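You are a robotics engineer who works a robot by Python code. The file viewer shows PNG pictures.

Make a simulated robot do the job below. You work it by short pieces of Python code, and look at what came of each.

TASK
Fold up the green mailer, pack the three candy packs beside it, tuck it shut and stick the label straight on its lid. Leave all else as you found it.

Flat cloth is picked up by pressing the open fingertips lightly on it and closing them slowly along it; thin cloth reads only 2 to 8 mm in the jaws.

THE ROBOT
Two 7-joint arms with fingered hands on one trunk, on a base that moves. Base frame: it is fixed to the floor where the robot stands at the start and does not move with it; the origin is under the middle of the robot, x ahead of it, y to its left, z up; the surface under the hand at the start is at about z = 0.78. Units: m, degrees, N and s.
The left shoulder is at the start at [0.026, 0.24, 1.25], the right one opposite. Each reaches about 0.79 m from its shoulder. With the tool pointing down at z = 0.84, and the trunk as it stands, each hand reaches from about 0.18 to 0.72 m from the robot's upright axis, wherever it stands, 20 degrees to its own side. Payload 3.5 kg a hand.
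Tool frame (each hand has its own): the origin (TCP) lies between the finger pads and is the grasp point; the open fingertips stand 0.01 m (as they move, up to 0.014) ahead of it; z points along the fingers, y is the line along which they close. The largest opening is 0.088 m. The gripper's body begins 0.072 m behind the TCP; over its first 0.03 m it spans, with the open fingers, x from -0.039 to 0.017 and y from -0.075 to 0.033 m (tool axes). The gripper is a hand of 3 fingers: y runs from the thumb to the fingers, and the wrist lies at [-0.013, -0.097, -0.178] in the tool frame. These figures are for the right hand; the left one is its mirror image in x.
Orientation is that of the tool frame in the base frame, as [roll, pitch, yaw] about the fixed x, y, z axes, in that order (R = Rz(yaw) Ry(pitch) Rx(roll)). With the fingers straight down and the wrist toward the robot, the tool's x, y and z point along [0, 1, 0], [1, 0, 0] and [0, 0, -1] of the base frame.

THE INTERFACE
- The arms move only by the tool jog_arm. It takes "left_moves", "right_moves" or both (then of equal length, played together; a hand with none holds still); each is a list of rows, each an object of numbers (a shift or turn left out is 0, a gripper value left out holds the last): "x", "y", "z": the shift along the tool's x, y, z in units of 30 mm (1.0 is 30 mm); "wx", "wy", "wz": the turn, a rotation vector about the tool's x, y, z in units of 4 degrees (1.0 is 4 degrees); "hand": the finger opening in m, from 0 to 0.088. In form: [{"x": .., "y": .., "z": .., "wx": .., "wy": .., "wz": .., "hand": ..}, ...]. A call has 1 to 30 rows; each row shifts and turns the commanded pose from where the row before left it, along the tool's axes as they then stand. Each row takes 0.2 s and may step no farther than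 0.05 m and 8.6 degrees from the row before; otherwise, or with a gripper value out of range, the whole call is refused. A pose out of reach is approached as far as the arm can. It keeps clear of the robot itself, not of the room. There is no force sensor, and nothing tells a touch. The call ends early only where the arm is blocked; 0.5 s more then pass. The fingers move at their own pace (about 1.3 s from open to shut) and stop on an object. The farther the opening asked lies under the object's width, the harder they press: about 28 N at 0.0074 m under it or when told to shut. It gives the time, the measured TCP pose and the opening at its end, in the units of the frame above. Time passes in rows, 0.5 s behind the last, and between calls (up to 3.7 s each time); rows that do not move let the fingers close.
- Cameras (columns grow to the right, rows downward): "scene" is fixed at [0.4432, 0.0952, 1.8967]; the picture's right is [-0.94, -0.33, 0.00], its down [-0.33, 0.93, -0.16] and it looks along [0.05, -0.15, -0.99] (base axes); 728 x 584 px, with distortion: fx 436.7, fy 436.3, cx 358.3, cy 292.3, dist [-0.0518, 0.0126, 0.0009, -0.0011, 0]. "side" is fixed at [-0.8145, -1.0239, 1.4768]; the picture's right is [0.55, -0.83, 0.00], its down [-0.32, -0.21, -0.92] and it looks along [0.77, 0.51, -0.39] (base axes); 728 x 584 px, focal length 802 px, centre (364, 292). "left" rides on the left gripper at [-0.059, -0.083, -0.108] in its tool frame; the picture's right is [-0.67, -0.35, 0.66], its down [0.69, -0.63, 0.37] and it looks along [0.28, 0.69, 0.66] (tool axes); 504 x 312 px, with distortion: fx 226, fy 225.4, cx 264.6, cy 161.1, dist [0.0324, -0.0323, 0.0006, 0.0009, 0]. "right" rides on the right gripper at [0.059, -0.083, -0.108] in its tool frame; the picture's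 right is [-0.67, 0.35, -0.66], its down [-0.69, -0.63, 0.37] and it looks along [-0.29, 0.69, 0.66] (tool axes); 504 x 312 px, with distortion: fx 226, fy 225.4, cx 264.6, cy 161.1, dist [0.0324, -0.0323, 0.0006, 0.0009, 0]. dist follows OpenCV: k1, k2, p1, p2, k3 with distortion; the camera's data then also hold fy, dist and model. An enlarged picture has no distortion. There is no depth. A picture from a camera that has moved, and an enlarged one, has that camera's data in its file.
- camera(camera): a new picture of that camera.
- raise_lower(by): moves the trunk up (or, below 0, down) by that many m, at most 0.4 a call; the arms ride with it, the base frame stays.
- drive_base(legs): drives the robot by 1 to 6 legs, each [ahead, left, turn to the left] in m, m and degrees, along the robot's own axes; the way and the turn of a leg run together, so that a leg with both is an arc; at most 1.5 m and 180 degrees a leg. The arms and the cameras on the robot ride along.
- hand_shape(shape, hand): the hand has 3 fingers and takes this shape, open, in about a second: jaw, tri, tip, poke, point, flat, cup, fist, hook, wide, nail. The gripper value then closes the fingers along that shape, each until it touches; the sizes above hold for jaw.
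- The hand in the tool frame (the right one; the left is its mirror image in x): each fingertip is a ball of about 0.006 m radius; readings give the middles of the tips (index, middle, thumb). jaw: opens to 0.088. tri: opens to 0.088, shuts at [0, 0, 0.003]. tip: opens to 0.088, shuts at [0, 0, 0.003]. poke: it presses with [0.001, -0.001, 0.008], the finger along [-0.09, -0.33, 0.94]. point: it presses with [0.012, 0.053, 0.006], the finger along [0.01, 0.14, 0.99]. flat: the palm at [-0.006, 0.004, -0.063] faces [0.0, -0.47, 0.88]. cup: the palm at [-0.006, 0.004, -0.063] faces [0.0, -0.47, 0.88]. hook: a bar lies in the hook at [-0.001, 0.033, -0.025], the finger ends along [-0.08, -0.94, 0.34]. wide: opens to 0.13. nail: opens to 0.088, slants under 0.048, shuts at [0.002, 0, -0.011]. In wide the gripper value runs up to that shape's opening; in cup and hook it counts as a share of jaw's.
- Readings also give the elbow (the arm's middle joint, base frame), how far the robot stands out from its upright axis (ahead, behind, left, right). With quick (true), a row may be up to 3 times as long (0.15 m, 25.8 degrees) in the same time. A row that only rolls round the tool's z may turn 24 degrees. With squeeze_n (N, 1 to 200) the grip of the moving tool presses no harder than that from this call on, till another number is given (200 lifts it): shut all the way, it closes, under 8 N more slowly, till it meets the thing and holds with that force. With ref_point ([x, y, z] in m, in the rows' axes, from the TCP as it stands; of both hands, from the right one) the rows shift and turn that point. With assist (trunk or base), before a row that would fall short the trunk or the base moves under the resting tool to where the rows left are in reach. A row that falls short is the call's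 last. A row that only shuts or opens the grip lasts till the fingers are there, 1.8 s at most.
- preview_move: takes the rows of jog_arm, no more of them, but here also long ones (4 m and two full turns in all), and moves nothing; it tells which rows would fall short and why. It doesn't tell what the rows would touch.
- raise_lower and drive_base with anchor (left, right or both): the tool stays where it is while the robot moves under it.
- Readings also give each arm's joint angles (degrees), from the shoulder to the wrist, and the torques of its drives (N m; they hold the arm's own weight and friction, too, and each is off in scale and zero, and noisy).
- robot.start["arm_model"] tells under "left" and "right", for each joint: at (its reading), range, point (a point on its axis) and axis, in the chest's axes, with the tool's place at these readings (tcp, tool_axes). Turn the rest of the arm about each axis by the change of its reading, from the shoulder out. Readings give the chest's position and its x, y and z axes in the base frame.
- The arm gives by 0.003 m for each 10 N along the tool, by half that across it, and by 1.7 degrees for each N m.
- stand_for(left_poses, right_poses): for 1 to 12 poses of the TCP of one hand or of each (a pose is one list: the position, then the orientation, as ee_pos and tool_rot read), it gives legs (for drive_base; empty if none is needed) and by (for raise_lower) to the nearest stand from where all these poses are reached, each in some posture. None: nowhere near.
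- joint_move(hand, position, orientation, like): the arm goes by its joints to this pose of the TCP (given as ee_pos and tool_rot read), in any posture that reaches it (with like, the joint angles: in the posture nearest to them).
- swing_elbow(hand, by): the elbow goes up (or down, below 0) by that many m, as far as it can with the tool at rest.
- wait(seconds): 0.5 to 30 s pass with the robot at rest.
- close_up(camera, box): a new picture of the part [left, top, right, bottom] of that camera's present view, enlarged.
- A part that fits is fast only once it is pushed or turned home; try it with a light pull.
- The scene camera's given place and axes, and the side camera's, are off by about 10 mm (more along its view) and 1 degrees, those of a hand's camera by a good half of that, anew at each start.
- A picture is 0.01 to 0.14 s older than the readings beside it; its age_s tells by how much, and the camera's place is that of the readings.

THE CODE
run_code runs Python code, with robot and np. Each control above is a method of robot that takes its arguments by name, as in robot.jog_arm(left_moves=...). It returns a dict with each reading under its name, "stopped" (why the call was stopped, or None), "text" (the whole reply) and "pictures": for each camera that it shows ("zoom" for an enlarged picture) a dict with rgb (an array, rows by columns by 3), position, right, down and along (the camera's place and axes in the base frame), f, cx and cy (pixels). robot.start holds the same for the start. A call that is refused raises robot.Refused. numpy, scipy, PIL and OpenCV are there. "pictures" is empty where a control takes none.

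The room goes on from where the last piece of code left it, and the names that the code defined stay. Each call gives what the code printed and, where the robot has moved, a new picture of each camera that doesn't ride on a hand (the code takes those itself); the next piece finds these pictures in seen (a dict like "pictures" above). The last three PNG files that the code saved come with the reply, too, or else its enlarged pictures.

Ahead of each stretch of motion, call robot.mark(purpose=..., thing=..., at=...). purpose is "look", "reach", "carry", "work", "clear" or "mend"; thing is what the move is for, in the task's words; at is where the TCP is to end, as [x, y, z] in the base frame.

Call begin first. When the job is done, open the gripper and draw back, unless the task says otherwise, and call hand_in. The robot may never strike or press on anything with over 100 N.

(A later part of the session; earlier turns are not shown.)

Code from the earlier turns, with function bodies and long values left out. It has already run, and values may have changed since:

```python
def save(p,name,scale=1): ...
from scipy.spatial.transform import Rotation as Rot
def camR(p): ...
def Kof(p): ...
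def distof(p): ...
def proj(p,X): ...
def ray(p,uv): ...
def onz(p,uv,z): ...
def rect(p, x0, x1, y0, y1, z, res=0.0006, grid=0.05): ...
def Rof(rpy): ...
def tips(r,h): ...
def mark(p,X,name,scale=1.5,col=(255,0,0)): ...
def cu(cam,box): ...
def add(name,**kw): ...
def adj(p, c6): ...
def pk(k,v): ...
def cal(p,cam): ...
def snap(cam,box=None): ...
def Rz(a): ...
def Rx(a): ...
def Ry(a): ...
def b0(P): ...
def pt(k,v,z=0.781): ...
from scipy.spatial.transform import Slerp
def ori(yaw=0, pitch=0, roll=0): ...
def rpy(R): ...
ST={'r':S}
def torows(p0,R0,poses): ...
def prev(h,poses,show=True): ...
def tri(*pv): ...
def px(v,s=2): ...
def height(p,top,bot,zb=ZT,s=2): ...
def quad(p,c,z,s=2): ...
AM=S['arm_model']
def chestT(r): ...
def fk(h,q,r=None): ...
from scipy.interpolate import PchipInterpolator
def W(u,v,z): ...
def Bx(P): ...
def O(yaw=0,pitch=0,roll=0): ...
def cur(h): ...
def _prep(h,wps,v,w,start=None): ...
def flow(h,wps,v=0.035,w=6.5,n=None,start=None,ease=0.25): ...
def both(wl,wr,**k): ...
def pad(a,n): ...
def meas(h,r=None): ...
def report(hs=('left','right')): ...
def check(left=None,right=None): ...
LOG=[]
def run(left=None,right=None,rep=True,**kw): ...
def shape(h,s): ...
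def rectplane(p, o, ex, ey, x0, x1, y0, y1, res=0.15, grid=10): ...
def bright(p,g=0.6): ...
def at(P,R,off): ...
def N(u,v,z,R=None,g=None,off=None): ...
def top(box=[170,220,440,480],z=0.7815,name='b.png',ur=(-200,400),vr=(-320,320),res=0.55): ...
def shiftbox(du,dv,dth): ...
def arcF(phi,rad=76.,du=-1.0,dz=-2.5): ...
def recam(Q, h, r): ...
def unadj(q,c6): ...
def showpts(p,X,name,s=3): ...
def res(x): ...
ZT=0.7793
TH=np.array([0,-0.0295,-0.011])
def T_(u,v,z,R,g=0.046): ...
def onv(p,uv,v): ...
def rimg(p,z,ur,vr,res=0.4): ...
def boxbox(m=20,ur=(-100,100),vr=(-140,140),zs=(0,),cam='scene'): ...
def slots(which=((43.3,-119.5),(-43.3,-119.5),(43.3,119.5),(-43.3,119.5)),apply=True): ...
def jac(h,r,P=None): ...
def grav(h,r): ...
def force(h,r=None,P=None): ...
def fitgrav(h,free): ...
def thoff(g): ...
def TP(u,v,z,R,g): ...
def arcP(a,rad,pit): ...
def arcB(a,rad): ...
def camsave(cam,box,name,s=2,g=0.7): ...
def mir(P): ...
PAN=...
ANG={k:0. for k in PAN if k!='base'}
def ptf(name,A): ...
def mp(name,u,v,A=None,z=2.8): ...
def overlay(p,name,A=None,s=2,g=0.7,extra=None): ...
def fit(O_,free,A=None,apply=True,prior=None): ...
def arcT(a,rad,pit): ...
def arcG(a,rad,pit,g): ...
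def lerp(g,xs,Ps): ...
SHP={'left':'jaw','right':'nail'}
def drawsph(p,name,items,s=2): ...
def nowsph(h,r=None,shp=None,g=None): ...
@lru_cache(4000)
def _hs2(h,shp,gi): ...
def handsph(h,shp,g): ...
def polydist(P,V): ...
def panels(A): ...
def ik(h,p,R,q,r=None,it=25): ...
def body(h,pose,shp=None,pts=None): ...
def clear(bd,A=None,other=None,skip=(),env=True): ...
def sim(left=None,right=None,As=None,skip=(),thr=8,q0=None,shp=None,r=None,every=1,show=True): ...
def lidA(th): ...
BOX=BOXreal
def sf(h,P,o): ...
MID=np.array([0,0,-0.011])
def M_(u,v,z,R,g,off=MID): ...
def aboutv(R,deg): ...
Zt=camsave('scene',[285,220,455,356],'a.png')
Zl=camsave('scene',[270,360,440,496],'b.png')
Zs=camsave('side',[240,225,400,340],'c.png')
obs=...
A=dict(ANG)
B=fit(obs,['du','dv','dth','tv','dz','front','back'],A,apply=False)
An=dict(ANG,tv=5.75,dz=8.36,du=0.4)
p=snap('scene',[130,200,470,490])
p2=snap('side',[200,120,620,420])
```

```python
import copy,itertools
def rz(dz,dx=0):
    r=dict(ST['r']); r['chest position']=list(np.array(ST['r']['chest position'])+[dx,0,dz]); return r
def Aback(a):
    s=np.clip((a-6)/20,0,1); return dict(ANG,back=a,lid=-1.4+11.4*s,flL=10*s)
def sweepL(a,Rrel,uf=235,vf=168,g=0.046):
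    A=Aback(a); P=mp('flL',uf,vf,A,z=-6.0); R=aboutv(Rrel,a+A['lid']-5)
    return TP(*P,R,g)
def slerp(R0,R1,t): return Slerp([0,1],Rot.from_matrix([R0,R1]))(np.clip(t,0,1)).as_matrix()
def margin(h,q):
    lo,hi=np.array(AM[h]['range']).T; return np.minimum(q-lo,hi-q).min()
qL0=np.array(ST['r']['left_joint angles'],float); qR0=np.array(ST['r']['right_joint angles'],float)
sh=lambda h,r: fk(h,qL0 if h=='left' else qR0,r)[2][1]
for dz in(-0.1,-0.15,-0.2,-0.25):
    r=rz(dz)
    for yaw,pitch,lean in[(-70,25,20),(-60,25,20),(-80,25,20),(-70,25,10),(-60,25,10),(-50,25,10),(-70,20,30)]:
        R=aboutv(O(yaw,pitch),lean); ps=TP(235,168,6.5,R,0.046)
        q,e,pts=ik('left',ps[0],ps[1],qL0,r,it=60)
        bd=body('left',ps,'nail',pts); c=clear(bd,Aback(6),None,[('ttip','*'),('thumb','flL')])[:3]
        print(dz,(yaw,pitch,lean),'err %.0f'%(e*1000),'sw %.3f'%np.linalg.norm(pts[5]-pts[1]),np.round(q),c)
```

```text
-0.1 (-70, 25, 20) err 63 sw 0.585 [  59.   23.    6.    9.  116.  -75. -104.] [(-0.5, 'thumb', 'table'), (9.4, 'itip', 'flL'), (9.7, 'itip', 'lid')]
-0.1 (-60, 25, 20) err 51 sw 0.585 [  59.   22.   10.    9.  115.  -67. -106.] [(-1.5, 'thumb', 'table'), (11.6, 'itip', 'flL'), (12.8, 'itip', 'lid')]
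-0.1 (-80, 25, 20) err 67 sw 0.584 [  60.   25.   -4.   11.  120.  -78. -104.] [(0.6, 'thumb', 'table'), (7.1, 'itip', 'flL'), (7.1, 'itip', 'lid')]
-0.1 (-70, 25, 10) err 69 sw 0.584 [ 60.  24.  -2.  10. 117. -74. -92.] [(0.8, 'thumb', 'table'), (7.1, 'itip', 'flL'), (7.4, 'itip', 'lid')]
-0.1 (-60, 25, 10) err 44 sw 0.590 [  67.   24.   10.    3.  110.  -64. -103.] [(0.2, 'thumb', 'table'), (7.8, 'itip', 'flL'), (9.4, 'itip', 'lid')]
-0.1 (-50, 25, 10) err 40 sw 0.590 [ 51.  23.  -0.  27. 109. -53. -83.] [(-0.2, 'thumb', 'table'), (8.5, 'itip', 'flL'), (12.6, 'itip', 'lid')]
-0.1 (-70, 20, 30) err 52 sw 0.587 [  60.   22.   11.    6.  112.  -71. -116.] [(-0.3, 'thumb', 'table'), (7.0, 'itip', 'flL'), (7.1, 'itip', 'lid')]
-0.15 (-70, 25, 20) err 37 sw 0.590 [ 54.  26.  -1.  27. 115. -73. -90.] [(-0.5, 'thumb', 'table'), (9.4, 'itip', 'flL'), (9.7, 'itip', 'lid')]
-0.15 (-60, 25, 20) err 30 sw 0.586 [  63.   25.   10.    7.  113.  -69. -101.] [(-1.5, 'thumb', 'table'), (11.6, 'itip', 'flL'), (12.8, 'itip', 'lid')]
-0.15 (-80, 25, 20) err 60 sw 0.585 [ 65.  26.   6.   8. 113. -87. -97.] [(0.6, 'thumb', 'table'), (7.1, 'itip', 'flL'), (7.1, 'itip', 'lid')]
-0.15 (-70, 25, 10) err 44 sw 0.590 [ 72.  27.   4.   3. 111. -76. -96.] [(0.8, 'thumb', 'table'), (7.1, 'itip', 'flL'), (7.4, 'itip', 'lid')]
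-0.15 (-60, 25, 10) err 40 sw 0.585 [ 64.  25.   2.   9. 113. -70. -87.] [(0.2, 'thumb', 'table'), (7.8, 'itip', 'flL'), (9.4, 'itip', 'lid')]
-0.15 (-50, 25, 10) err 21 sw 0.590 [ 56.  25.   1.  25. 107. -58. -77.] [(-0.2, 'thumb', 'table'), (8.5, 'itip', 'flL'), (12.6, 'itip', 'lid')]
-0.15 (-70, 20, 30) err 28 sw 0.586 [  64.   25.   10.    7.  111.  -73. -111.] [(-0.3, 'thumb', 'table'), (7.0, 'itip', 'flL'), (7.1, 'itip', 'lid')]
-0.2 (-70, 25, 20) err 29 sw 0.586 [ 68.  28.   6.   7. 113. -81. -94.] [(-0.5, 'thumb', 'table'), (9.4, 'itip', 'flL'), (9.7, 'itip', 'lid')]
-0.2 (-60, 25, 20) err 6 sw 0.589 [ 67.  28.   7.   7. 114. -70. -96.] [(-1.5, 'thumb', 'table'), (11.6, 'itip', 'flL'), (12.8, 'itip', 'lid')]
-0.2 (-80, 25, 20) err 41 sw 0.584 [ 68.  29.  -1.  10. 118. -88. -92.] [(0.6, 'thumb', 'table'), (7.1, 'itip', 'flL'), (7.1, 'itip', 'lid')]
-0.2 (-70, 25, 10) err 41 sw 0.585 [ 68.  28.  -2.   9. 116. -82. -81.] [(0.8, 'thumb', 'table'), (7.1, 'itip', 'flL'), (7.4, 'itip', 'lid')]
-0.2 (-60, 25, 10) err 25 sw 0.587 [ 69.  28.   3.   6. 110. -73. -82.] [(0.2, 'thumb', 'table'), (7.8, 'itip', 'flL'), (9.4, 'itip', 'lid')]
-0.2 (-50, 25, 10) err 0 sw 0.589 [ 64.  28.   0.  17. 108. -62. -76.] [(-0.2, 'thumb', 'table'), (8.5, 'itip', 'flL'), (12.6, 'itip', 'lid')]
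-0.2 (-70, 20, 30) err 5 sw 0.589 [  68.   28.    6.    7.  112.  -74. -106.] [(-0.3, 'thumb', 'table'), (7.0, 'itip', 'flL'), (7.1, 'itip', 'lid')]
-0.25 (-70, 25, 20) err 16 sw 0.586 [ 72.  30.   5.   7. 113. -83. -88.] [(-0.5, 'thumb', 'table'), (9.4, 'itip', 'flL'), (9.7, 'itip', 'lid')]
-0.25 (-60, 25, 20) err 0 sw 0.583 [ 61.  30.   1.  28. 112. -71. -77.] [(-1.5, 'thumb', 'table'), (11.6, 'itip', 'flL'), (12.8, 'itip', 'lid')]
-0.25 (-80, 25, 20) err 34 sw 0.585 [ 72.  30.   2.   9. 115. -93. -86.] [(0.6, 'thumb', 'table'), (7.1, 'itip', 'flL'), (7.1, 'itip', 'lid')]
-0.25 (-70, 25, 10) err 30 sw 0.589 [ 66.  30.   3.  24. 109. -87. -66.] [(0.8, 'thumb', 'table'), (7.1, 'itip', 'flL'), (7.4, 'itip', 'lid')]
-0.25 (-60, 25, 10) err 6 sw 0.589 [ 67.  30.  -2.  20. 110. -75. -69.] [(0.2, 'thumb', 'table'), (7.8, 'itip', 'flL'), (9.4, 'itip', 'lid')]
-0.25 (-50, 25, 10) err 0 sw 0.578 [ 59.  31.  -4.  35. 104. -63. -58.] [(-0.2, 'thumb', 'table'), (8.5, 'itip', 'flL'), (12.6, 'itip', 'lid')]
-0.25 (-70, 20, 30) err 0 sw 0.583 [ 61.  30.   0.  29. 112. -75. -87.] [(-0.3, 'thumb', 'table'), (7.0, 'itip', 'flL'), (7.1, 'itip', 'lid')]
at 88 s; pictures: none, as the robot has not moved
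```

```python
for dz in(-0.15,-0.2):
    r=rz(dz)
    for (uf,vf) in[(222,166),(210,160)]:
      for yaw,pitch,lean in[(-60,25,10),(-60,22,20),(-50,25,10),(-50,22,0),(-45,25,0)]:
        R=aboutv(O(yaw,pitch),lean); ps=TP(uf,vf,6.5,R,0.046)
        q,e,pts=ik('left',ps[0],ps[1],qL0,r,it=60)
        bd=body('left',ps,'nail',pts); c=clear(bd,Aback(6),None,[('ttip','*'),('thumb','flL')])[:3]
        print(dz,(uf,vf),(yaw,pitch,lean),'err %.0f'%(e*1000),'sw %.3f'%np.linalg.norm(pts[5]-pts[1]),np.round(q),c)
r=rz(-0.2); res=[]
for g in(0.0,0.05):
  for u0,v0 in[(-20,100),(-35,100),(-45,100)]:
    for yaw in(0,20,45,70,90):
      for lean in(0,10,20,30):
        for lat in (-10,0,10):
            R=aboutv(Rot.from_rotvec(np.radians(lat)*Rz(BOX['th'])[:,0]).as_matrix()@O(yaw),lean)
            if g>0 and abs(R[2,1])>0.02: continue
            ps=(at(W(u0,v0,8.8),R,np.array([0,0,0.003])),R,g)
            q,e,pts=ik('right',ps[0],ps[1],qR0,r,it=40); bd=body('right',ps,'jaw',pts)
            c0=clear(bd,Aback(6),None,[(k,j) for k in('ttip','itip','mtip','thumb','index','middle') for j in('base','table','outL')])[0]
            amax=0
            for a in range(110,142,4):
                c=clear(bd,Aback(a),None,[(k,j) for k in('ttip','itip','mtip','thumb','index','middle') for j in('base','table','outL')],env=False)[0]
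                if c[0]<min(5,c0[0]-0.1): break
                amax=a
            if e<0.002 and c0[0]>4: res.append((amax,g,u0,v0,yaw,lean,lat,c0,np.round(q).tolist(),np.round(pts[3],2).tolist()))
res.sort(key=lambda x:-x[0])
for g in(0.0,0.05):
    for x in [x for x in res if x[1]==g][:8]: print(x)
```

```text
-0.15 (222, 166) (-60, 25, 10) err 29 sw 0.586 [ 65.  25.   5.   7. 111. -71. -88.] [(0.2, 'thumb', 'table'), (8.9, 'itip', 'flL'), (9.6, 'itip', 'lid')]
-0.15 (222, 166) (-60, 22, 20) err 10 sw 0.588 [  65.   25.    7.    5.  112.  -68. -101.] [(-0.5, 'thumb', 'table'), (10.1, 'itip', 'flL'), (10.6, 'itip', 'lid')]
-0.15 (222, 166) (-50, 25, 10) err 3 sw 0.590 [ 63.  25.   5.  10. 110. -60. -87.] [(-0.2, 'thumb', 'table'), (9.6, 'itip', 'flL'), (12.4, 'itip', 'lid')]
-0.15 (222, 166) (-50, 22, 0) err 25 sw 0.587 [ 67.  25.  -3.   6. 105. -63. -71.] [(1.0, 'itip', 'flL'), (1.6, 'thumb', 'table'), (5.1, 'itip', 'lid')]
-0.15 (222, 166) (-45, 25, 0) err 6 sw 0.589 [ 60.  26.  -4.  19. 103. -57. -64.] [(1.3, 'thumb', 'table'), (3.5, 'itip', 'flL'), (9.7, 'itip', 'lid')]
-0.15 (210, 160) (-60, 25, 10) err 13 sw 0.589 [ 56.  25.   3.  23. 109. -70. -78.] [(0.2, 'thumb', 'table'), (9.8, 'itip', 'flL'), (9.8, 'itip', 'lid')]
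-0.15 (210, 160) (-60, 22, 20) err 0 sw 0.586 [ 55.  25.   3.  24. 111. -66. -89.] [(-0.5, 'thumb', 'table'), (11.1, 'itip', 'lid'), (11.2, 'itip', 'flL')]
-0.15 (210, 160) (-50, 25, 10) err 0 sw 0.582 [ 52.  25.  -0.  30. 106. -58. -74.] [(-0.2, 'thumb', 'table'), (10.5, 'itip', 'flL'), (11.0, 'itip', 'lid')]
-0.15 (210, 160) (-50, 22, 0) err 5 sw 0.589 [ 66.  26.  -4.   7. 105. -62. -71.] [(1.6, 'thumb', 'table'), (2.0, 'itip', 'flL'), (2.5, 'itip', 'lid')]
-0.15 (210, 160) (-45, 25, 0) err 0 sw 0.585 [ 57.  26.  -5.  26. 102. -57. -60.] [(1.3, 'thumb', 'table'), (4.5, 'itip', 'flL'), (6.5, 'itip', 'lid')]
-0.2 (222, 166) (-60, 25, 10) err 6 sw 0.589 [ 69.  28.   1.   6. 112. -73. -82.] [(0.2, 'thumb', 'table'), (8.9, 'itip', 'flL'), (9.6, 'itip', 'lid')]
-0.2 (222, 166) (-60, 22, 20) err 0 sw 0.582 [ 56.  28.   0.  30. 110. -67. -80.] [(-0.5, 'thumb', 'table'), (10.1, 'itip', 'flL'), (10.6, 'itip', 'lid')]
-0.2 (222, 166) (-50, 25, 10) err 0 sw 0.578 [ 55.  29.  -2.  35. 105. -60. -65.] [(-0.2, 'thumb', 'table'), (9.6, 'itip', 'flL'), (12.4, 'itip', 'lid')]
-0.2 (222, 166) (-50, 22, 0) err 3 sw 0.590 [ 68.  28.  -7.  12. 105. -66. -61.] [(1.0, 'itip', 'flL'), (1.6, 'thumb', 'table'), (5.1, 'itip', 'lid')]
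-0.2 (222, 166) (-45, 25, 0) err 0 sw 0.582 [ 59.  29.  -7.  30. 101. -60. -52.] [(1.3, 'thumb', 'table'), (3.5, 'itip', 'flL'), (9.7, 'itip', 'lid')]
-0.2 (210, 160) (-60, 25, 10) err 0 sw 0.584 [ 59.  29.  -2.  27. 111. -72. -71.] [(0.2, 'thumb', 'table'), (9.8, 'itip', 'flL'), (9.8, 'itip', 'lid')]
-0.2 (210, 160) (-60, 22, 20) err 0 sw 0.570 [ 51.  28.  -1.  41. 108. -66. -74.] [(-0.5, 'thumb', 'table'), (11.1, 'itip', 'lid'), (11.2, 'itip', 'flL')]
-0.2 (210, 160) (-50, 25, 10) err 0 sw 0.566 [ 50.  29.  -4.  44. 102. -59. -59.] [(-0.2, 'thumb', 'table'), (10.5, 'itip', 'flL'), (11.0, 'itip', 'lid')]
-0.2 (210, 160) (-50, 22, 0) err 0 sw 0.581 [ 59.  30.  -9.  31. 102. -66. -50.] [(1.6, 'thumb', 'table'), (2.0, 'itip', 'flL'), (2.5, 'itip', 'lid')]
-0.2 (210, 160) (-45, 25, 0) err 0 sw 0.571 [ 54.  30.  -9.  41.  98. -59. -44.] [(1.3, 'thumb', 'table'), (4.5, 'itip', 'flL'), (6.5, 'itip', 'lid')]
(134, 0.0, -35, 100, 0, 20, -10, (8.5, 'ring', 'front'), [52.0, -22.0, -56.0, 70.0, 12.0, -114.0, 99.0], [0.21, -0.07, 0.87])
(134, 0.0, -35, 100, 0, 20, 0, (9.5, 'ring', 'front'), [45.0, -19.0, -54.0, 79.0, 7.0, -105.0, 95.0], [0.2, -0.1, 0.85])
(134, 0.0, -35, 100, 0, 20, 10, (4.8, 'ring', 'front'), [42.0, -13.0, -54.0, 86.0, 8.0, -96.0, 95.0], [0.21, -0.12, 0.83])
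(134, 0.0, -45, 100, 0, 20, -10, (9.6, 'thumb', 'front'), [50.0, -22.0, -57.0, 72.0, 12.0, -116.0, 100.0], [0.21, -0.08, 0.86])
(134, 0.0, -45, 100, 0, 20, 0, (9.7, 'thumb', 'front'), [43.0, -19.0, -54.0, 81.0, 6.0, -106.0, 95.0], [0.2, -0.1, 0.84])
(134, 0.0, -45, 100, 20, 20, 10, (4.1, 'ring', 'front'), [47.0, -4.0, -59.0, 93.0, 17.0, -86.0, 79.0], [0.24, -0.16, 0.84])
(134, 0.0, -45, 100, 45, 30, -10, (5.3, 'thumb', 'front'), [57.0, -5.0, -66.0, 88.0, 25.0, -93.0, 60.0], [0.26, -0.15, 0.88])
(134, 0.0, -45, 100, 45, 30, 0, (4.6, 'ring', 'front'), [57.0, 2.0, -68.0, 93.0, 22.0, -81.0, 62.0], [0.28, -0.18, 0.88])
(118, 0.05, -20, 100, 0, 0, -10, (22.9, 'ttip', 'front'), [67.0, -22.0, -46.0, 56.0, 39.0, -115.0, 96.0], [0.25, -0.06, 0.93])
(118, 0.05, -20, 100, 0, 0, 0, (22.9, 'ttip', 'front'), [57.0, -22.0, -39.0, 66.0, 29.0, -111.0, 90.0], [0.23, -0.07, 0.89])
(118, 0.05, -20, 100, 0, 0, 10, (22.9, 'ttip', 'front'), [49.0, -22.0, -35.0, 74.0, 24.0, -104.0, 85.0], [0.21, -0.08, 0.86])
(118, 0.05, -35, 100, 0, 0, -10, (8.9, 'ttip', 'front'), [65.0, -22.0, -47.0, 60.0, 40.0, -120.0, 99.0], [0.24, -0.06, 0.92])
(118, 0.05, -35, 100, 0, 0, 0, (8.9, 'ttip', 'front'), [54.0, -22.0, -41.0, 70.0, 30.0, -114.0, 92.0], [0.22, -0.07, 0.88])
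(118, 0.05, -35, 100, 0, 0, 10, (8.9, 'ttip', 'front'), [46.0, -22.0, -37.0, 77.0, 24.0, -107.0, 87.0], [0.2, -0.09, 0.85])
(118, 0.05, -35, 100, 20, 0, 0, (10.6, 'ttip', 'front'), [52.0, -17.0, -41.0, 76.0, 35.0, -104.0, 69.0], [0.23, -0.1, 0.87])
(118, 0.05, -35, 100, 45, 10, -10, (16.9, 'ttip', 'front'), [59.0, -10.0, -50.0, 77.0, 44.0, -97.0, 49.0], [0.26, -0.12, 0.89])
at 88 s; pictures: none, as the robot has not moved
```

```python
def Aback(a):
    s=np.clip((a-6)/20,0,1); return dict(ANG,back=a,lid=-1.4+9.4*s,flL=9*s)
Rr0=aboutv(O(-55,24),12)
def leftsweep(a,Rr1,uf1=228,vf1=160):
    t=np.clip((a-14)/(100-14),0,1); t2=np.clip((a-10)/50,0,1)
    g=np.interp(a,[50,115],[0.046,0.012])
    return sweepL(a,slerp(Rr0,Rr1,t),219+(uf1-219)*t2,163+(vf1-163)*t2,g)
r=rz(-0.2)
best=[]
for yaw1,p1 in[(-90,70),(-75,70),(-60,70),(-90,55),(-105,70)]:
  for lean1 in(0,-15,-25):
    Rr1=aboutv(O(yaw1,p1),lean1); q=np.array([55,29,-2,35,105,-60,-65.]); emax=0; mm=99; cmin=(99,)
    for a in list(range(6,139,6)):
        ps=leftsweep(a,Rr1); q,e,pts=ik('left',ps[0],ps[1],q,r,it=40); emax=max(emax,e); mm=min(mm,margin('left',q))
        if a>12:
            c=clear(body('left',ps,'nail',pts),Aback(a),None,[('ttip','flL')])[0]
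            if c[0]<cmin[0]: cmin=c+(a,)
    print((yaw1,p1,lean1),'err %.0f'%(emax*1000),'margin %.0f'%mm,cmin,np.round(q),np.round(pts[3],2),np.round(pts[5],2))
```

```text
(-90, 70, 0) err 59 margin 1 (-11.9, 'fore', 'table', 138) [  19.   31.   14.   90.  159. -134. -161.] [0.14 0.4  0.81] [0.41 0.44 0.9 ]
(-90, 70, -15) err 72 margin 1 (-1.9, 'middle', 'flL', 120) [  19.   38.    7.   88.  163. -127. -154.] [0.14 0.42 0.83] [0.42 0.44 0.9 ]
(-90, 70, -25) err 76 margin 1 (-3.7, 'middle', 'flL', 120) [  19.   38.    6.   87.  163. -127. -144.] [0.14 0.42 0.83] [0.42 0.44 0.89]
(-75, 70, 0) err 131 margin 1 (-1.1, 'fore', 'yellow', 114) [  23.   39.    1.   77.  163. -137. -171.] [0.16 0.42 0.84] [0.44 0.45 0.87]
(-75, 70, -15) err 124 margin 1 (-12.9, 'fore', 'yellow', 114) [  21.   39.    0.   76.  163. -131. -163.] [0.15 0.39 0.82] [0.43 0.45 0.85]
(-75, 70, -25) err 126 margin 1 (-18.7, 'fore', 'yellow', 126) [  19.   38.    2.   76.  163. -129. -153.] [0.15 0.38 0.81] [0.43 0.45 0.84]
(-60, 70, 0) err 445 margin 1 (-12.3, 'fore', 'yellow', 108) [  30.   50.  -16.   64.  163. -149. -171.] [0.18 0.45 0.89] [0.46 0.48 0.86]
(-60, 70, -15) err 421 margin 1 (-31.9, 'fore', 'yellow', 114) [  43.   70.  -47.   60.  163. -147. -171.] [0.18 0.5  0.99] [0.46 0.55 0.92]
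(-60, 70, -25) err 247 margin 1 (-43.3, 'fore', 'yellow', 120) [  20.   34.    7.   63.  163. -154. -147.] [0.14 0.43 0.85] [0.42 0.49 0.79]
(-90, 55, 0) err 0 margin 9 (-47.7, 'fore', 'table', 138) [  16.   17.   27.   93.  155. -135. -158.] [0.12 0.33 0.78] [0.38 0.44 0.86]
(-90, 55, -15) err 0 margin 9 (-45.7, 'fore', 'table', 138) [  15.   19.   25.   95.  155. -131. -145.] [0.12 0.34 0.78] [0.38 0.44 0.87]
(-90, 55, -25) err 0 margin 8 (-43.8, 'fore', 'table', 138) [  15.   20.   24.   95.  155. -129. -136.] [0.12 0.35 0.78] [0.38 0.44 0.87]
(-105, 70, 0) err 8 margin 1 (-41.9, 'fore', 'table', 138) [  21.   14.   31.  103.  157. -162. -127.] [0.15 0.32 0.78] [0.37 0.43 0.93]
(-105, 70, -15) err 44 margin 1 (-16.7, 'fore', 'table', 138) [  18.   30.   17.  100.  150. -133. -136.] [0.13 0.39 0.81] [0.39 0.43 0.93]
(-105, 70, -25) err 66 margin 1 (-8.3, 'fore', 'table', 138) [  19.   32.   15.   97.  155. -135. -126.] [0.14 0.4  0.82] [0.4  0.43 0.94]
at 88 s; pictures: none, as the robot has not moved
```

```python
import time
def Aback(a):
    s=np.clip((a-6)/20,0,1); return dict(ANG,back=a,lid=-1.4+8.0*s,flL=8*s)
def Ru(deg): return Rot.from_rotvec(np.radians(deg)*Rz(BOX['th'])[:,0]).as_matrix()
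r=rz(-0.1)
for (uf,vf) in[(204,154),(212,158)]:
  for yaw,pitch,lean in[(-35,25,5),(-35,22,12),(-45,22,12),(-45,25,5),(-45,20,20)]:
    R=aboutv(O(yaw,pitch),lean); ps=TP(uf,vf,6.5,R,0.046)
    q,e,pts=ik('left',ps[0],ps[1],qL0,r,it=60)
    bd=body('left',ps,'nail',pts); c=clear(bd,Aback(6),None,[('ttip','*'),('thumb','flL')])[:4]
    print((uf,vf),(yaw,pitch,lean),'err %.0f'%(e*1000),'sw %.3f'%np.linalg.norm(pts[5]-pts[1]),np.round(q),c)
Rh=aboutv(O(10),20); hold=(at(W(-38,100,8.8),Rh,np.array([0,0,0.003])),Rh,0.0)
qh,e,pts=ik('right',hold[0],hold[1],qR0,r,it=60); bh=body('right',hold,'jaw',pts); print(np.round(qh),e,np.round(pts[3],3))
for a in(6,120,130,135,138,140): print(a,clear(bh,Aback(a),None,[(k,j) for k in('ttip','itip','mtip','thumb','index','middle') for j in('base','table','outL')])[:3])
# end-pose candidates
t0=time.time(); out=[]
a=137; A=Aback(a); Pn=panels(A); keys=['flL','lid','ebL','back','efL','outL','front']
def fastclear(ps,Pn,keys,h='left',shp='nail',other=None,skip=(('ttip','flL'),)):
    n,P,rs=body(h,ps,shp); m=(P[:,2]-ZT-rs).min(); nm='table'
    for k in keys:
        d=polydist(P,Pn[k])-rs-0.0014
        for a_,b_ in skip:
            if b_==k: d[n==a_]=9
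        if k=='flL': d[n=='thumb']+=0.005
        if d.min()<m: m=d.min(); nm=k+'/'+n[np.argmin(d)]
    if other is not None:
        d=((np.linalg.norm(P[:,None]-other[1][None],axis=2)-other[2][None]).min(1)-rs)
        if d.min()<m: m=d.min(); nm='other/'+n[np.argmin(d)]
    return m*1000,nm
Pt=mp('flL',214,157,A,z=-6.0)
for g in(0.02,0.046,0.088):
  for yaw in(-110,-90,-70,-50,-30):
    for pitch in(30,45,60,75,90):
      for lean in(60,75,90,105,120):
        R=aboutv(O(yaw,pitch),lean); ps=TP(*Pt,R,g); c,nm=fastclear(ps,Pn,keys,other=bh)
        if c>3:
            q,e,pts=ik('left',ps[0],ps[1],[25,30,5,90,140,-115,-110],r,it=30)
            if e<0.002: out.append((round(margin('left',q)),g,yaw,pitch,lean,round(c),nm,np.round(q).tolist(),np.round(pts[3],2).tolist(),np.round(pts[5],2).tolist()))
out.sort(key=lambda x:-x[0]); print(time.time()-t0,len(out))
for x in out[:16]: print(x)
```

```text
(204, 154) (-35, 25, 5) err 0 sw 0.577 [ 47.  22.  -3.  35.  94. -39. -64.] [(0.6, 'thumb', 'table'), (8.3, 'itip', 'flL'), (10.3, 'itip', 'lid'), (24.8, 'thumb', 'ebL')]
(204, 154) (-35, 22, 12) err 0 sw 0.572 [ 44.  21.  -1.  40.  93. -36. -69.] [(-0.4, 'thumb', 'table'), (10.6, 'itip', 'flL'), (12.2, 'itip', 'lid'), (22.9, 'thumb', 'ebL')]
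(204, 154) (-45, 22, 12) err 0 sw 0.585 [ 50.  21.   2.  26. 104. -49. -82.] [(0.1, 'thumb', 'table'), (9.9, 'itip', 'flL'), (9.9, 'itip', 'lid'), (25.5, 'thumb', 'ebL')]
(204, 154) (-45, 25, 5) err 2 sw 0.590 [ 58.  22.   4.  11. 107. -53. -85.] [(0.8, 'thumb', 'table'), (8.2, 'itip', 'flL'), (8.3, 'itip', 'lid'), (27.5, 'thumb', 'ebL')]
(204, 154) (-45, 20, 20) err 0 sw 0.579 [ 46.  20.   5.  34. 104. -46. -89.] [(-1.2, 'thumb', 'table'), (12.8, 'itip', 'flL'), (12.8, 'itip', 'lid'), (22.8, 'thumb', 'ebL')]
(212, 158) (-35, 25, 5) err 0 sw 0.584 [ 50.  22.  -0.  28.  98. -40. -71.] [(0.6, 'thumb', 'table'), (7.6, 'itip', 'flL'), (11.9, 'itip', 'lid'), (32.3, 'thumb', 'ebL')]
(212, 158) (-35, 22, 12) err 0 sw 0.579 [ 47.  21.   1.  33.  97. -37. -74.] [(-0.4, 'thumb', 'table'), (10.0, 'itip', 'flL'), (13.5, 'itip', 'lid'), (30.4, 'thumb', 'ebL')]
(212, 158) (-45, 22, 12) err 2 sw 0.590 [ 58.  22.   7.  11. 107. -51. -93.] [(0.1, 'thumb', 'table'), (9.2, 'itip', 'flL'), (9.8, 'itip', 'lid'), (33.1, 'thumb', 'ebL')]
(212, 158) (-45, 25, 5) err 16 sw 0.589 [ 53.  22.   1.  24. 104. -52. -76.] [(0.8, 'thumb', 'table'), (7.6, 'itip', 'flL'), (8.5, 'itip', 'lid'), (35.1, 'thumb', 'ebL')]
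(212, 158) (-45, 20, 20) err 0 sw 0.586 [ 50.  20.   7.  25. 107. -48. -95.] [(-1.2, 'thumb', 'table'), (12.1, 'itip', 'flL'), (12.6, 'itip', 'lid'), (24.0, 'cam', 'ebL')]
[ 44. -12. -66.  70.   4. -85.  94.] 0.0001508142288625156 [ 0.21  -0.126  0.933]
6 [(10.2, 'ring', 'front'), (26.1, 'ring', 'efL'), (65.3, 'palm', 'base')]
120 [(10.2, 'ring', 'front'), (26.1, 'ring', 'efL'), (43.0, 'middle', 'lid')]
130 [(10.2, 'ring', 'front'), (19.6, 'middle', 'lid'), (23.3, 'index', 'flL')]
135 [(7.6, 'middle', 'lid'), (10.2, 'ring', 'front'), (11.5, 'index', 'flL')]
138 [(-1.7, 'wrist', 'tuck'), (0.4, 'middle', 'lid'), (4.6, 'index', 'flL')]
140 [(-12.3, 'wrist', 'tuck'), (-7.4, 'ring', 'lid'), (0.4, 'index', 'flL')]
1.8713123798370361 8
(29, 0.046, -110, 60, 105, 6, 'flL/middle', [11.0, 23.0, 14.0, 92.0, 135.0, -124.0, -138.0], [0.1, 0.36, 0.88], [0.38, 0.41, 0.93])
(25, 0.046, -110, 75, 120, 7, 'flL/middle', [16.0, 27.0, 11.0, 87.0, 139.0, -135.0, -145.0], [0.12, 0.37, 0.9], [0.41, 0.42, 0.94])
(19, 0.046, -110, 60, 120, 9, 'flL/thumb', [10.0, 16.0, 19.0, 94.0, 128.0, -125.0, -153.0], [0.09, 0.33, 0.87], [0.37, 0.41, 0.92])
(11, 0.02, -110, 45, 120, 5, 'flL/thumb', [7.0, 7.0, 27.0, 97.0, 120.0, -115.0, -161.0], [0.08, 0.29, 0.86], [0.33, 0.41, 0.9])
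(11, 0.046, -90, 60, 120, 8, 'flL/thumb', [15.0, 19.0, 17.0, 75.0, 153.0, -135.0, -158.0], [0.12, 0.34, 0.88], [0.39, 0.43, 0.87])
(9, 0.02, -90, 45, 120, 6, 'other/index', [12.0, 11.0, 26.0, 80.0, 145.0, -125.0, -163.0], [0.1, 0.31, 0.86], [0.36, 0.42, 0.85])
(9, 0.046, -90, 60, 105, 6, 'other/itip', [14.0, 22.0, 13.0, 77.0, 155.0, -131.0, -145.0], [0.12, 0.36, 0.89], [0.39, 0.43, 0.87])
(1, 0.046, -90, 75, 120, 9, 'flL/middle', [21.0, 30.0, 4.0, 68.0, 163.0, -144.0, -155.0], [0.15, 0.38, 0.91], [0.43, 0.44, 0.89])
at 88 s; pictures: none, as the robot has not moved
```

```python
KA=[6,14,40,70,105,137]
def leftsweep(a,K,U=(207,214),V=(155,157)):
    y,p,l=[PchipInterpolator(KA,[k[i] for k in K])(min(a,137)) for i in range(3)]
    t2=np.clip((a-20)/80,0,1)
    return TP(*mp('flL',U[0]+(U[1]-U[0])*t2,V[0]+(V[1]-V[0])*t2,Aback(a),z=-6.0),aboutv(O(y,p),l),0.046)
for K in([(-38,24,8),(-38,25,12),(-50,34,32),(-72,46,56),(-95,56,82),(-110,60,108)],[(-38,24,8),(-40,26,12),(-58,38,30),(-80,50,52),(-100,57,80),(-110,58,108)]):
    q=np.array([47,22,-3,35,94,-39,-64.])
    for a in list(range(6,138,10))+[138]:
        ps=leftsweep(a,K); q,e,pts=ik('left',ps[0],ps[1],q,r,it=40)
        c=clear(body('left',ps,'nail',pts),Aback(a),bh,[('ttip','flL')])[:3]
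        print(a,'err %.0f'%(e*1000),np.round(q).astype(int).tolist(),c)
    print()
```

```text
6 err 0 [48, 21, 0, 31, 99, -42, -74] [(-2.9, 'thumb', 'flL'), (-0.8, 'ttip', 'table'), (10.1, 'itip', 'lid')]
16 err 0 [42, 22, 0, 46, 97, -40, -70] [(-3.6, 'thumb', 'flL'), (8.2, 'itip', 'lid'), (25.7, 'thumb', 'table')]
26 err 0 [37, 22, 4, 55, 105, -44, -80] [(-3.0, 'thumb', 'flL'), (8.7, 'itip', 'lid'), (32.8, 'thumb', 'ebL')]
36 err 0 [34, 20, 10, 57, 117, -55, -94] [(-1.8, 'thumb', 'flL'), (11.1, 'itip', 'lid'), (34.9, 'thumb', 'ebL')]
46 err 0 [33, 19, 14, 58, 126, -67, -103] [(-0.8, 'thumb', 'flL'), (14.1, 'itip', 'lid'), (37.1, 'thumb', 'ebL')]
56 err 0 [33, 20, 15, 57, 135, -81, -109] [(-0.5, 'thumb', 'flL'), (17.9, 'itip', 'lid'), (39.8, 'thumb', 'ebL')]
66 err 0 [33, 22, 15, 56, 143, -95, -112] [(0.1, 'thumb', 'flL'), (21.8, 'itip', 'lid'), (42.7, 'thumb', 'ebL')]
76 err 0 [32, 24, 14, 58, 148, -105, -114] [(0.7, 'thumb', 'flL'), (25.1, 'itip', 'lid'), (45.4, 'thumb', 'ebL')]
86 err 0 [30, 25, 12, 62, 151, -113, -115] [(1.5, 'thumb', 'flL'), (28.1, 'itip', 'lid'), (47.9, 'thumb', 'ebL')]
96 err 0 [28, 27, 11, 67, 152, -119, -117] [(2.5, 'thumb', 'flL'), (30.9, 'itip', 'lid'), (50.2, 'thumb', 'ebL')]
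106 err 0 [24, 27, 11, 74, 151, -122, -121] [(2.8, 'thumb', 'flL'), (31.4, 'ttip', 'lid'), (37.3, 'index', 'other')]
116 err 0 [20, 27, 12, 80, 147, -124, -125] [(3.4, 'thumb', 'flL'), (16.1, 'index', 'other'), (31.4, 'ttip', 'lid')]
126 err 0 [16, 25, 13, 87, 141, -125, -131] [(3.7, 'thumb', 'flL'), (4.0, 'index', 'other'), (31.5, 'ttip', 'lid')]
136 err 0 [12, 21, 16, 92, 134, -127, -138] [(4.0, 'thumb', 'flL'), (10.4, 'itip', 'other'), (13.2, 'index', 'efL')]
138 err 0 [11, 20, 16, 93, 133, -127, -139] [(4.1, 'thumb', 'flL'), (8.6, 'index', 'efL'), (13.6, 'index', 'front')]

6 err 0 [48, 21, 0, 31, 99, -42, -74] [(-2.9, 'thumb', 'flL'), (-0.8, 'ttip', 'table'), (10.1, 'itip', 'lid')]
16 err 0 [43, 22, 2, 43, 102, -44, -75] [(-3.0, 'thumb', 'flL'), (8.8, 'itip', 'lid'), (25.4, 'thumb', 'table')]
26 err 0 [39, 22, 7, 49, 111, -53, -85] [(-1.9, 'thumb', 'flL'), (10.4, 'itip', 'lid'), (33.9, 'thumb', 'ebL')]
36 err 0 [39, 21, 12, 48, 123, -68, -96] [(-0.6, 'thumb', 'flL'), (14.2, 'itip', 'lid'), (36.6, 'thumb', 'ebL')]
46 err 0 [39, 22, 14, 47, 131, -81, -101] [(-0.3, 'thumb', 'flL'), (17.8, 'itip', 'lid'), (39.3, 'thumb', 'ebL')]
56 err 0 [40, 24, 15, 45, 139, -95, -104] [(0.2, 'thumb', 'flL'), (21.7, 'itip', 'lid'), (42.0, 'thumb', 'ebL')]
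66 err 0 [39, 25, 14, 47, 145, -107, -105] [(0.9, 'thumb', 'flL'), (25.2, 'itip', 'lid'), (44.7, 'thumb', 'ebL')]
76 err 0 [37, 26, 13, 52, 149, -116, -106] [(1.7, 'thumb', 'flL'), (28.0, 'itip', 'lid'), (47.1, 'thumb', 'ebL')]
86 err 0 [34, 27, 12, 58, 152, -122, -107] [(2.5, 'thumb', 'flL'), (30.7, 'itip', 'lid'), (49.4, 'thumb', 'ebL')]
96 err 0 [31, 28, 11, 66, 152, -125, -109] [(2.8, 'thumb', 'flL'), (31.3, 'ttip', 'lid'), (51.5, 'thumb', 'ebL')]
106 err 0 [26, 27, 12, 75, 149, -127, -113] [(3.2, 'thumb', 'flL'), (31.4, 'ttip', 'lid'), (38.0, 'index', 'other')]
116 err 0 [21, 25, 14, 82, 144, -128, -119] [(3.5, 'thumb', 'flL'), (15.9, 'index', 'other'), (31.5, 'ttip', 'lid')]
126 err 0 [16, 21, 17, 89, 139, -130, -126] [(2.9, 'index', 'other'), (3.8, 'thumb', 'flL'), (31.5, 'ttip', 'lid')]
136 err 0 [12, 16, 21, 93, 133, -132, -135] [(3.9, 'thumb', 'flL'), (9.1, 'itip', 'other'), (13.4, 'index', 'efL')]
138 err 0 [12, 15, 21, 94, 132, -132, -136] [(3.9, 'thumb', 'flL'), (8.8, 'index', 'efL'), (12.0, 'index', 'other')]
at 88 s; pictures: none, as the robot has not moved
```

```python
robot.mark(purpose='reach',thing='green mailer, lid and back wall',at=[float(x) for x in W(200,170,20)])
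r0=robot.raise_lower(by=-0.1,anchor='both'); ST['r']=r0; print(r0['stopped']); report()
shape('left','nail'); SHP['left']='nail'
report(('left',))
```

```text
None
left tcp [114.1 205.7  71.3] err [-2.1 -1.9  1.3] [-0.1 -0.2 -0.1] open 0.0 tips [[109.0, 206.7, 68.3], [122.2, 208.3, 72.0], [116.5, 205.4, 72.3]]
   q [28.8, 36.4, 1.4, 66.2, 114.7, -78.2, -66.8] tau [11.77, 7.35, 3.12, 3.94, 0.57, 0.21, -0.02] elbow [0.1882, 0.4061, 0.9791]
right tcp [-142.2  -15.9   92.7] err [-1.  -0.5  1.7] [ 0.1 -0.2 -0.2] open 0.0223 tips [[-124.8, -13.6, 103.8], [-146.5, -23.0, 131.2], [-160.5, -15.8, 103.2]]
   q [19.9, -5.0, -53.5, 114.9, 21.5, -123.4, 85.1] tau [6.26, -5.99, 0.8, 3.61, -0.27, -0.11, 0.12] elbow [0.1251, -0.1823, 0.9019]
t 89.5 chest [0.0025, 0.0021, 1.1899] base [-0.0015, -0.0044, 0.2]
[[-0.0024, 0.0453, 0.0038], [0.008, -0.0042, -0.0368], [0.0025, -0.0458, 0.0011]] 0.0795
left tcp [114.  205.6  70.9] err [-2.3 -2.1  0.9] [-0.2 -0.2 -0. ] open 0.0795 tips [[124.1, 163.8, 85.9], [106.6, 223.8, 103.3], [105.6, 246.3, 51.4]]
   q [28.8, 36.2, 1.5, 65.9, 114.8, -78.2, -67.0] tau [11.16, 7.32, 3.0, 3.92, 0.47, 0.29, -0.01] elbow [0.1901, 0.4038, 0.9792]
t 90.4 chest [0.0022, 0.0019, 1.1904] base [-0.0015, -0.0044, 0.2]
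at 90 s; pictures: scene, side
```

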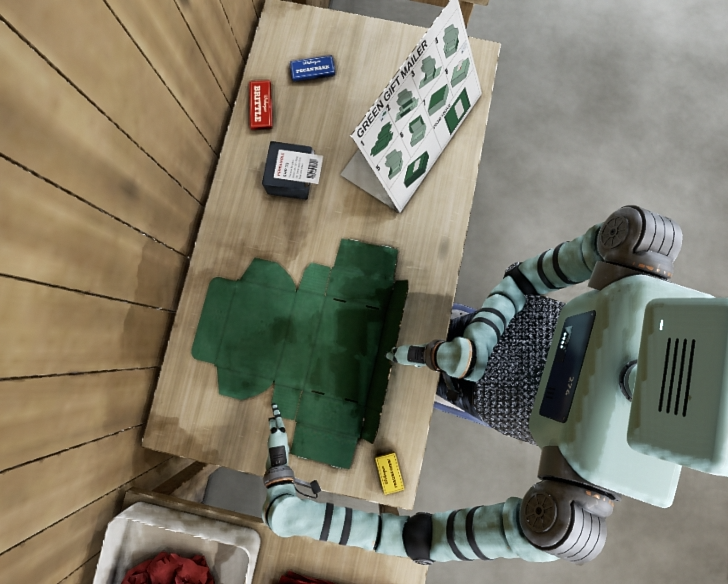

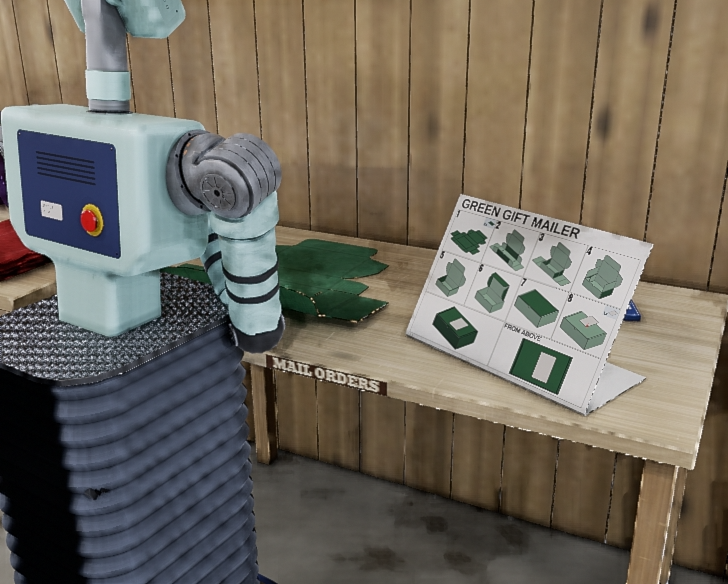

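```python
print(r0['text'][:2500])
print(chestT(ST['r']))
for h in('left','right'):
    p,R,pts,_=fk(h,ST['r'][h+'_joint angles']); print(h,np.round((p-meas(h)[0])*1000,1),np.round(pts[1],3))
print([ (round(x['time_s'],1),x['chest position']) for x in LOG[::4]])
```

```text
time_s: 89.5
left_ee_pos: [0.5678, 0.3185, 0.8506]
left_tool_rot: [154.6, -14.2, 28.0]
left_gripper_width: 0.0
left_shape: jaw
left_fingertips: [[-0.005, -0.0033, 0.0005], [0.0084, 0.0, 0.0015], [0.0023, 0.0013, 0.0001]]
left_joint angles: [28.8, 36.4, 1.4, 66.2, 114.7, -78.2, -66.8]
left_joint torques: [11.77, 7.35, 3.12, 3.94, 0.57, 0.21, -0.02]
left_elbow: [0.1882, 0.4061, 0.9791]
right_ee_pos: [0.3363, 0.0711, 0.872]
right_tool_rot: [177.8, -0.1, 100.2]
right_gripper_width: 0.0223
right_shape: nail
right_fingertips: [[0.0011, 0.0179, -0.0104], [-0.0067, -0.0034, -0.0387], [0.0015, -0.0179, -0.0112]]
right_joint angles: [19.9, -5.0, -53.5, 114.9, 21.5, -123.4, 85.1]
right_joint torques: [6.26, -5.99, 0.8, 3.61, -0.27, -0.11, 0.12]
right_elbow: [0.1251, -0.1823, 0.9019]
right hand out of reach, approached as far as the arm can: row 1
trunk travel left (down, up): [-0.267, 0.188]
robot x, y, heading: [-0.0015, -0.0044, 0.2]
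stands out: [0.588, 0.23, 0.505, 0.301]
chest position: [0.0025, 0.0021, 1.1899]
chest axes: [[0.9952, -0.0002, -0.0974], [0.0, 1.0, -0.0017], [0.0974, 0.0017, 0.9952]]
(array([0.0022, 0.0019, 1.1904]), array([[ 9.953e-01,  0.000e+00,  9.670e-02],
       [-1.000e-04,  1.000e+00,  1.500e-03],
       [-9.670e-02, -1.500e-03,  9.953e-01]]))
left [ 0.3 -1.4  2. ] [0.05  0.24  1.189]
right [ 0.1 -0.7  1.3] [ 0.047 -0.24   1.188]
[(3.9, [-0.0149, 0.0015, 1.2521]), (10.9, [-0.0168, 0.0007, 1.2504]), (40.5, [-0.0176, 0.0006, 1.2511]), (44.5, [-0.0151, 0.0007, 1.2505]), (68.0, [-0.0182, -0.0008, 1.2503]), (77.8, [-0.0174, 0.0001, 1.25]), (84.5, [-0.0181, -0.0001, 1.2496])]
at 90 s; pictures: none, as the robot has not moved
```

```python
K=[(-38,24,8),(-38,25,12),(-50,34,32),(-72,46,56),(-95,56,82),(-110,60,108)]
def leftsweep(a,K=K,U=(207,214),V=(155,157)):
    y,p,l=[PchipInterpolator(KA,[k[i] for k in K])(min(a,137)) for i in range(3)]
    t2=np.clip((a-20)/80,0,1)
    return TP(*mp('flL',U[0]+(U[1]-U[0])*t2,V[0]+(V[1]-V[0])*t2,Aback(a),z=-6.0),aboutv(O(y,p),l),float(np.interp(a,[70,120],[0.046,0.034])))
Rh=aboutv(O(10),20); J0=np.array([0,0,0.003])
def H_(u,v,z,R,g=0.0): return (at(W(u,v,z),R,J0),R,g)
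R0=aboutv(O(-38,24),8)
wl=[T_(170,195,40,aboutv(O(-45,23),10)),T_(192,178,20,R0)]
wr=[(W(-115,15,118),aboutv(O(6),8),0.022),H_(-45,85,125,aboutv(O(10),16),0.022)]
a_,b_=both(wl,wr); print(len(a_),check(a_,b_))
An=dict(ANG,tv=5.75,dz=8.36,du=0.4)
sim(a_,b_,An,thr=15)
full_l=a_+flow('left',[T_(196,172,6,R0),leftsweep(6)],start=a_[-1])+[leftsweep(a) for a in range(12,139,6)]
full_r=b_+flow('right',[H_(-38,100,5,Rh)],start=b_[-1]); full_r=pad(full_r,len(full_l))
print(check(full_l,full_r))
qh,e,pts=ik('right',*H_(-38,100,8.8,Rh)[:2],ST['r']['right_joint angles'],it=60); bh=body('right',H_(-38,100,8.8,Rh),'jaw',pts)
q=np.array(ST['r']['left_joint angles'],float)
for a in[6,40,70,100,110,120,126,132,137]:
    ps=leftsweep(a); q,e,pts=ik('left',ps[0],ps[1],q,it=60)
    print(a,'err %.0f'%(e*1000),np.round(q).astype(int).tolist(),clear(body('left',ps,'nail',pts),Aback(a),bh,[('ttip','flL'),('thumb','flL')])[:3])
```

```text
6 True
5  L ttip/flL:13 ttip/table:13
{'left': [41.0, 23.0, 4.0, 42.0, 96.0, -45.0, -70.0], 'right': [44.0, -12.0, -56.0, 88.0, 14.0, -104.0, 86.0]}
True
6 err 0 [49, 19, 8, 26, 100, -43, -83] [(-0.8, 'ttip', 'table'), (8.7, 'itip', 'flL'), (10.1, 'itip', 'lid')]
40 err 0 [34, 16, 17, 55, 121, -64, -103] [(11.2, 'itip', 'flL'), (12.2, 'itip', 'lid'), (35.7, 'thumb', 'ebL')]
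70 err 0 [33, 21, 18, 54, 144, -103, -115] [(16.0, 'middle', 'flL'), (23.2, 'itip', 'lid'), (43.8, 'thumb', 'ebL')]
100 err 0 [26, 25, 14, 67, 151, -125, -121] [(10.2, 'middle', 'flL'), (28.1, 'itip', 'lid'), (51.0, 'thumb', 'ebL')]
110 err 0 [23, 24, 14, 74, 148, -127, -125] [(7.5, 'middle', 'flL'), (28.7, 'itip', 'lid'), (32.4, 'index', 'other')]
120 err 0 [19, 23, 15, 80, 143, -129, -130] [(4.7, 'middle', 'flL'), (15.2, 'index', 'other'), (29.3, 'itip', 'lid')]
126 err 0 [16, 21, 17, 84, 140, -130, -134] [(3.8, 'middle', 'flL'), (9.3, 'index', 'other'), (30.1, 'itip', 'lid')]
132 err 0 [14, 19, 19, 87, 135, -131, -138] [(2.9, 'middle', 'flL'), (8.3, 'itip', 'other'), (30.8, 'itip', 'lid')]
137 err 0 [12, 16, 20, 89, 131, -131, -142] [(2.2, 'middle', 'flL'), (12.2, 'itip', 'other'), (20.8, 'index', 'efL')]
at 90 s; pictures: scene, side
```

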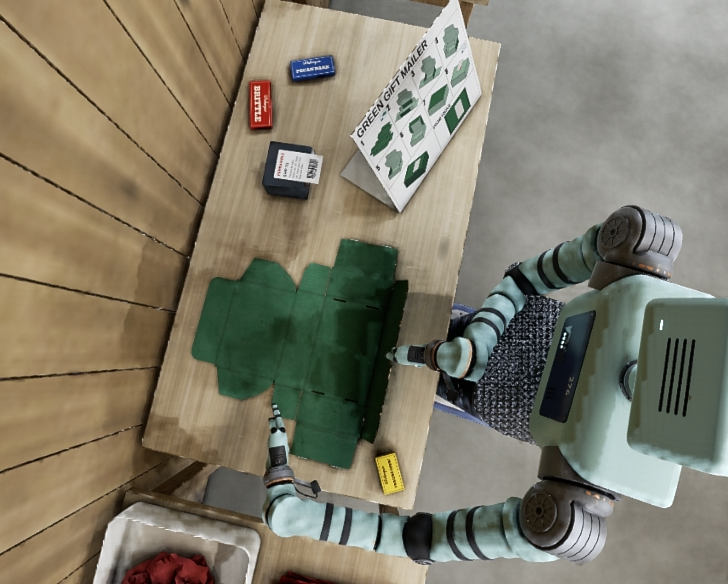

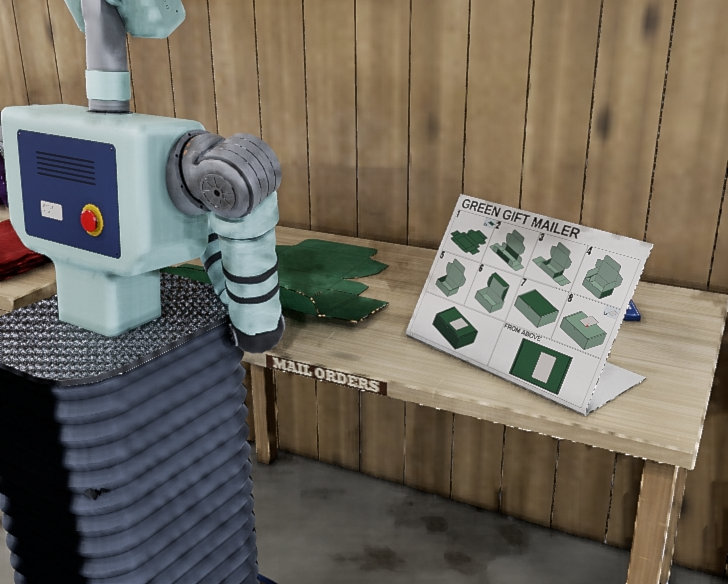

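```python
Rh=O(10,20)
wr=[(W(-115,15,118),O(6,8),0.022),(W(-45,85,125),O(10,16),0.022)]
a_,b_=both(wl,wr)
robot.mark(purpose='reach',thing='green mailer, base and lid flap',at=[float(x) for x in a_[-1][0]])
run(a_,b_,rep=False)
shape('right','jaw'); SHP['right']='jaw'
robot.mark(purpose='reach',thing='green mailer, base (hold it down)',at=[float(x) for x in W(-38,100,1.3)])
b_=flow('right',[(W(-42,92,85),O(10,18),0.03),(W(-39,99,35),Rh,0.0),(W(-38,100,18),Rh,0.0)])
b_+=[(W(-38,100,z),Rh,0.0) for z in(11,5,1.3)]
print(len(b_)); run(None,b_)
print(force('right'))
p=camsave('scene',[150,300,420,480],'a.png',2); overlay(p,'a.png',Aback(6),s=1.5)
pl=snap('left'); overlay(pl,'b.png',Aback(5.5),s=2.5)
```

```text
[[0.005, 0.0493, 0.004], [-0.0087, 0.0448, 0.0041], [0.0005, -0.0487, 0.0027]] 0.0836
9
right tcp [-46.2 100.6  15.4] err [-8.2  0.6 14.1] [0.1 0.8 0.3] open 0.0244 tips [[-30.1, 108.7, 16.7], [-31.1, 93.6, 16.4], [-59.0, 96.2, 11.1]]
   q [65.9, -6.7, -91.7, 69.6, 25.4, -85.5, 123.6] tau [2.36, 4.18, -1.04, -4.07, 2.1, 0.64, -0.11] elbow [0.2815, -0.1267, 1.027]
t 95.5 chest [-0.0054, -0.0013, 1.1906] base [-0.0016, -0.0045, 0.2]
[ 10.7   2.4 -28.1]
at 96 s; pictures: scene, side, a.png, b.png
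```

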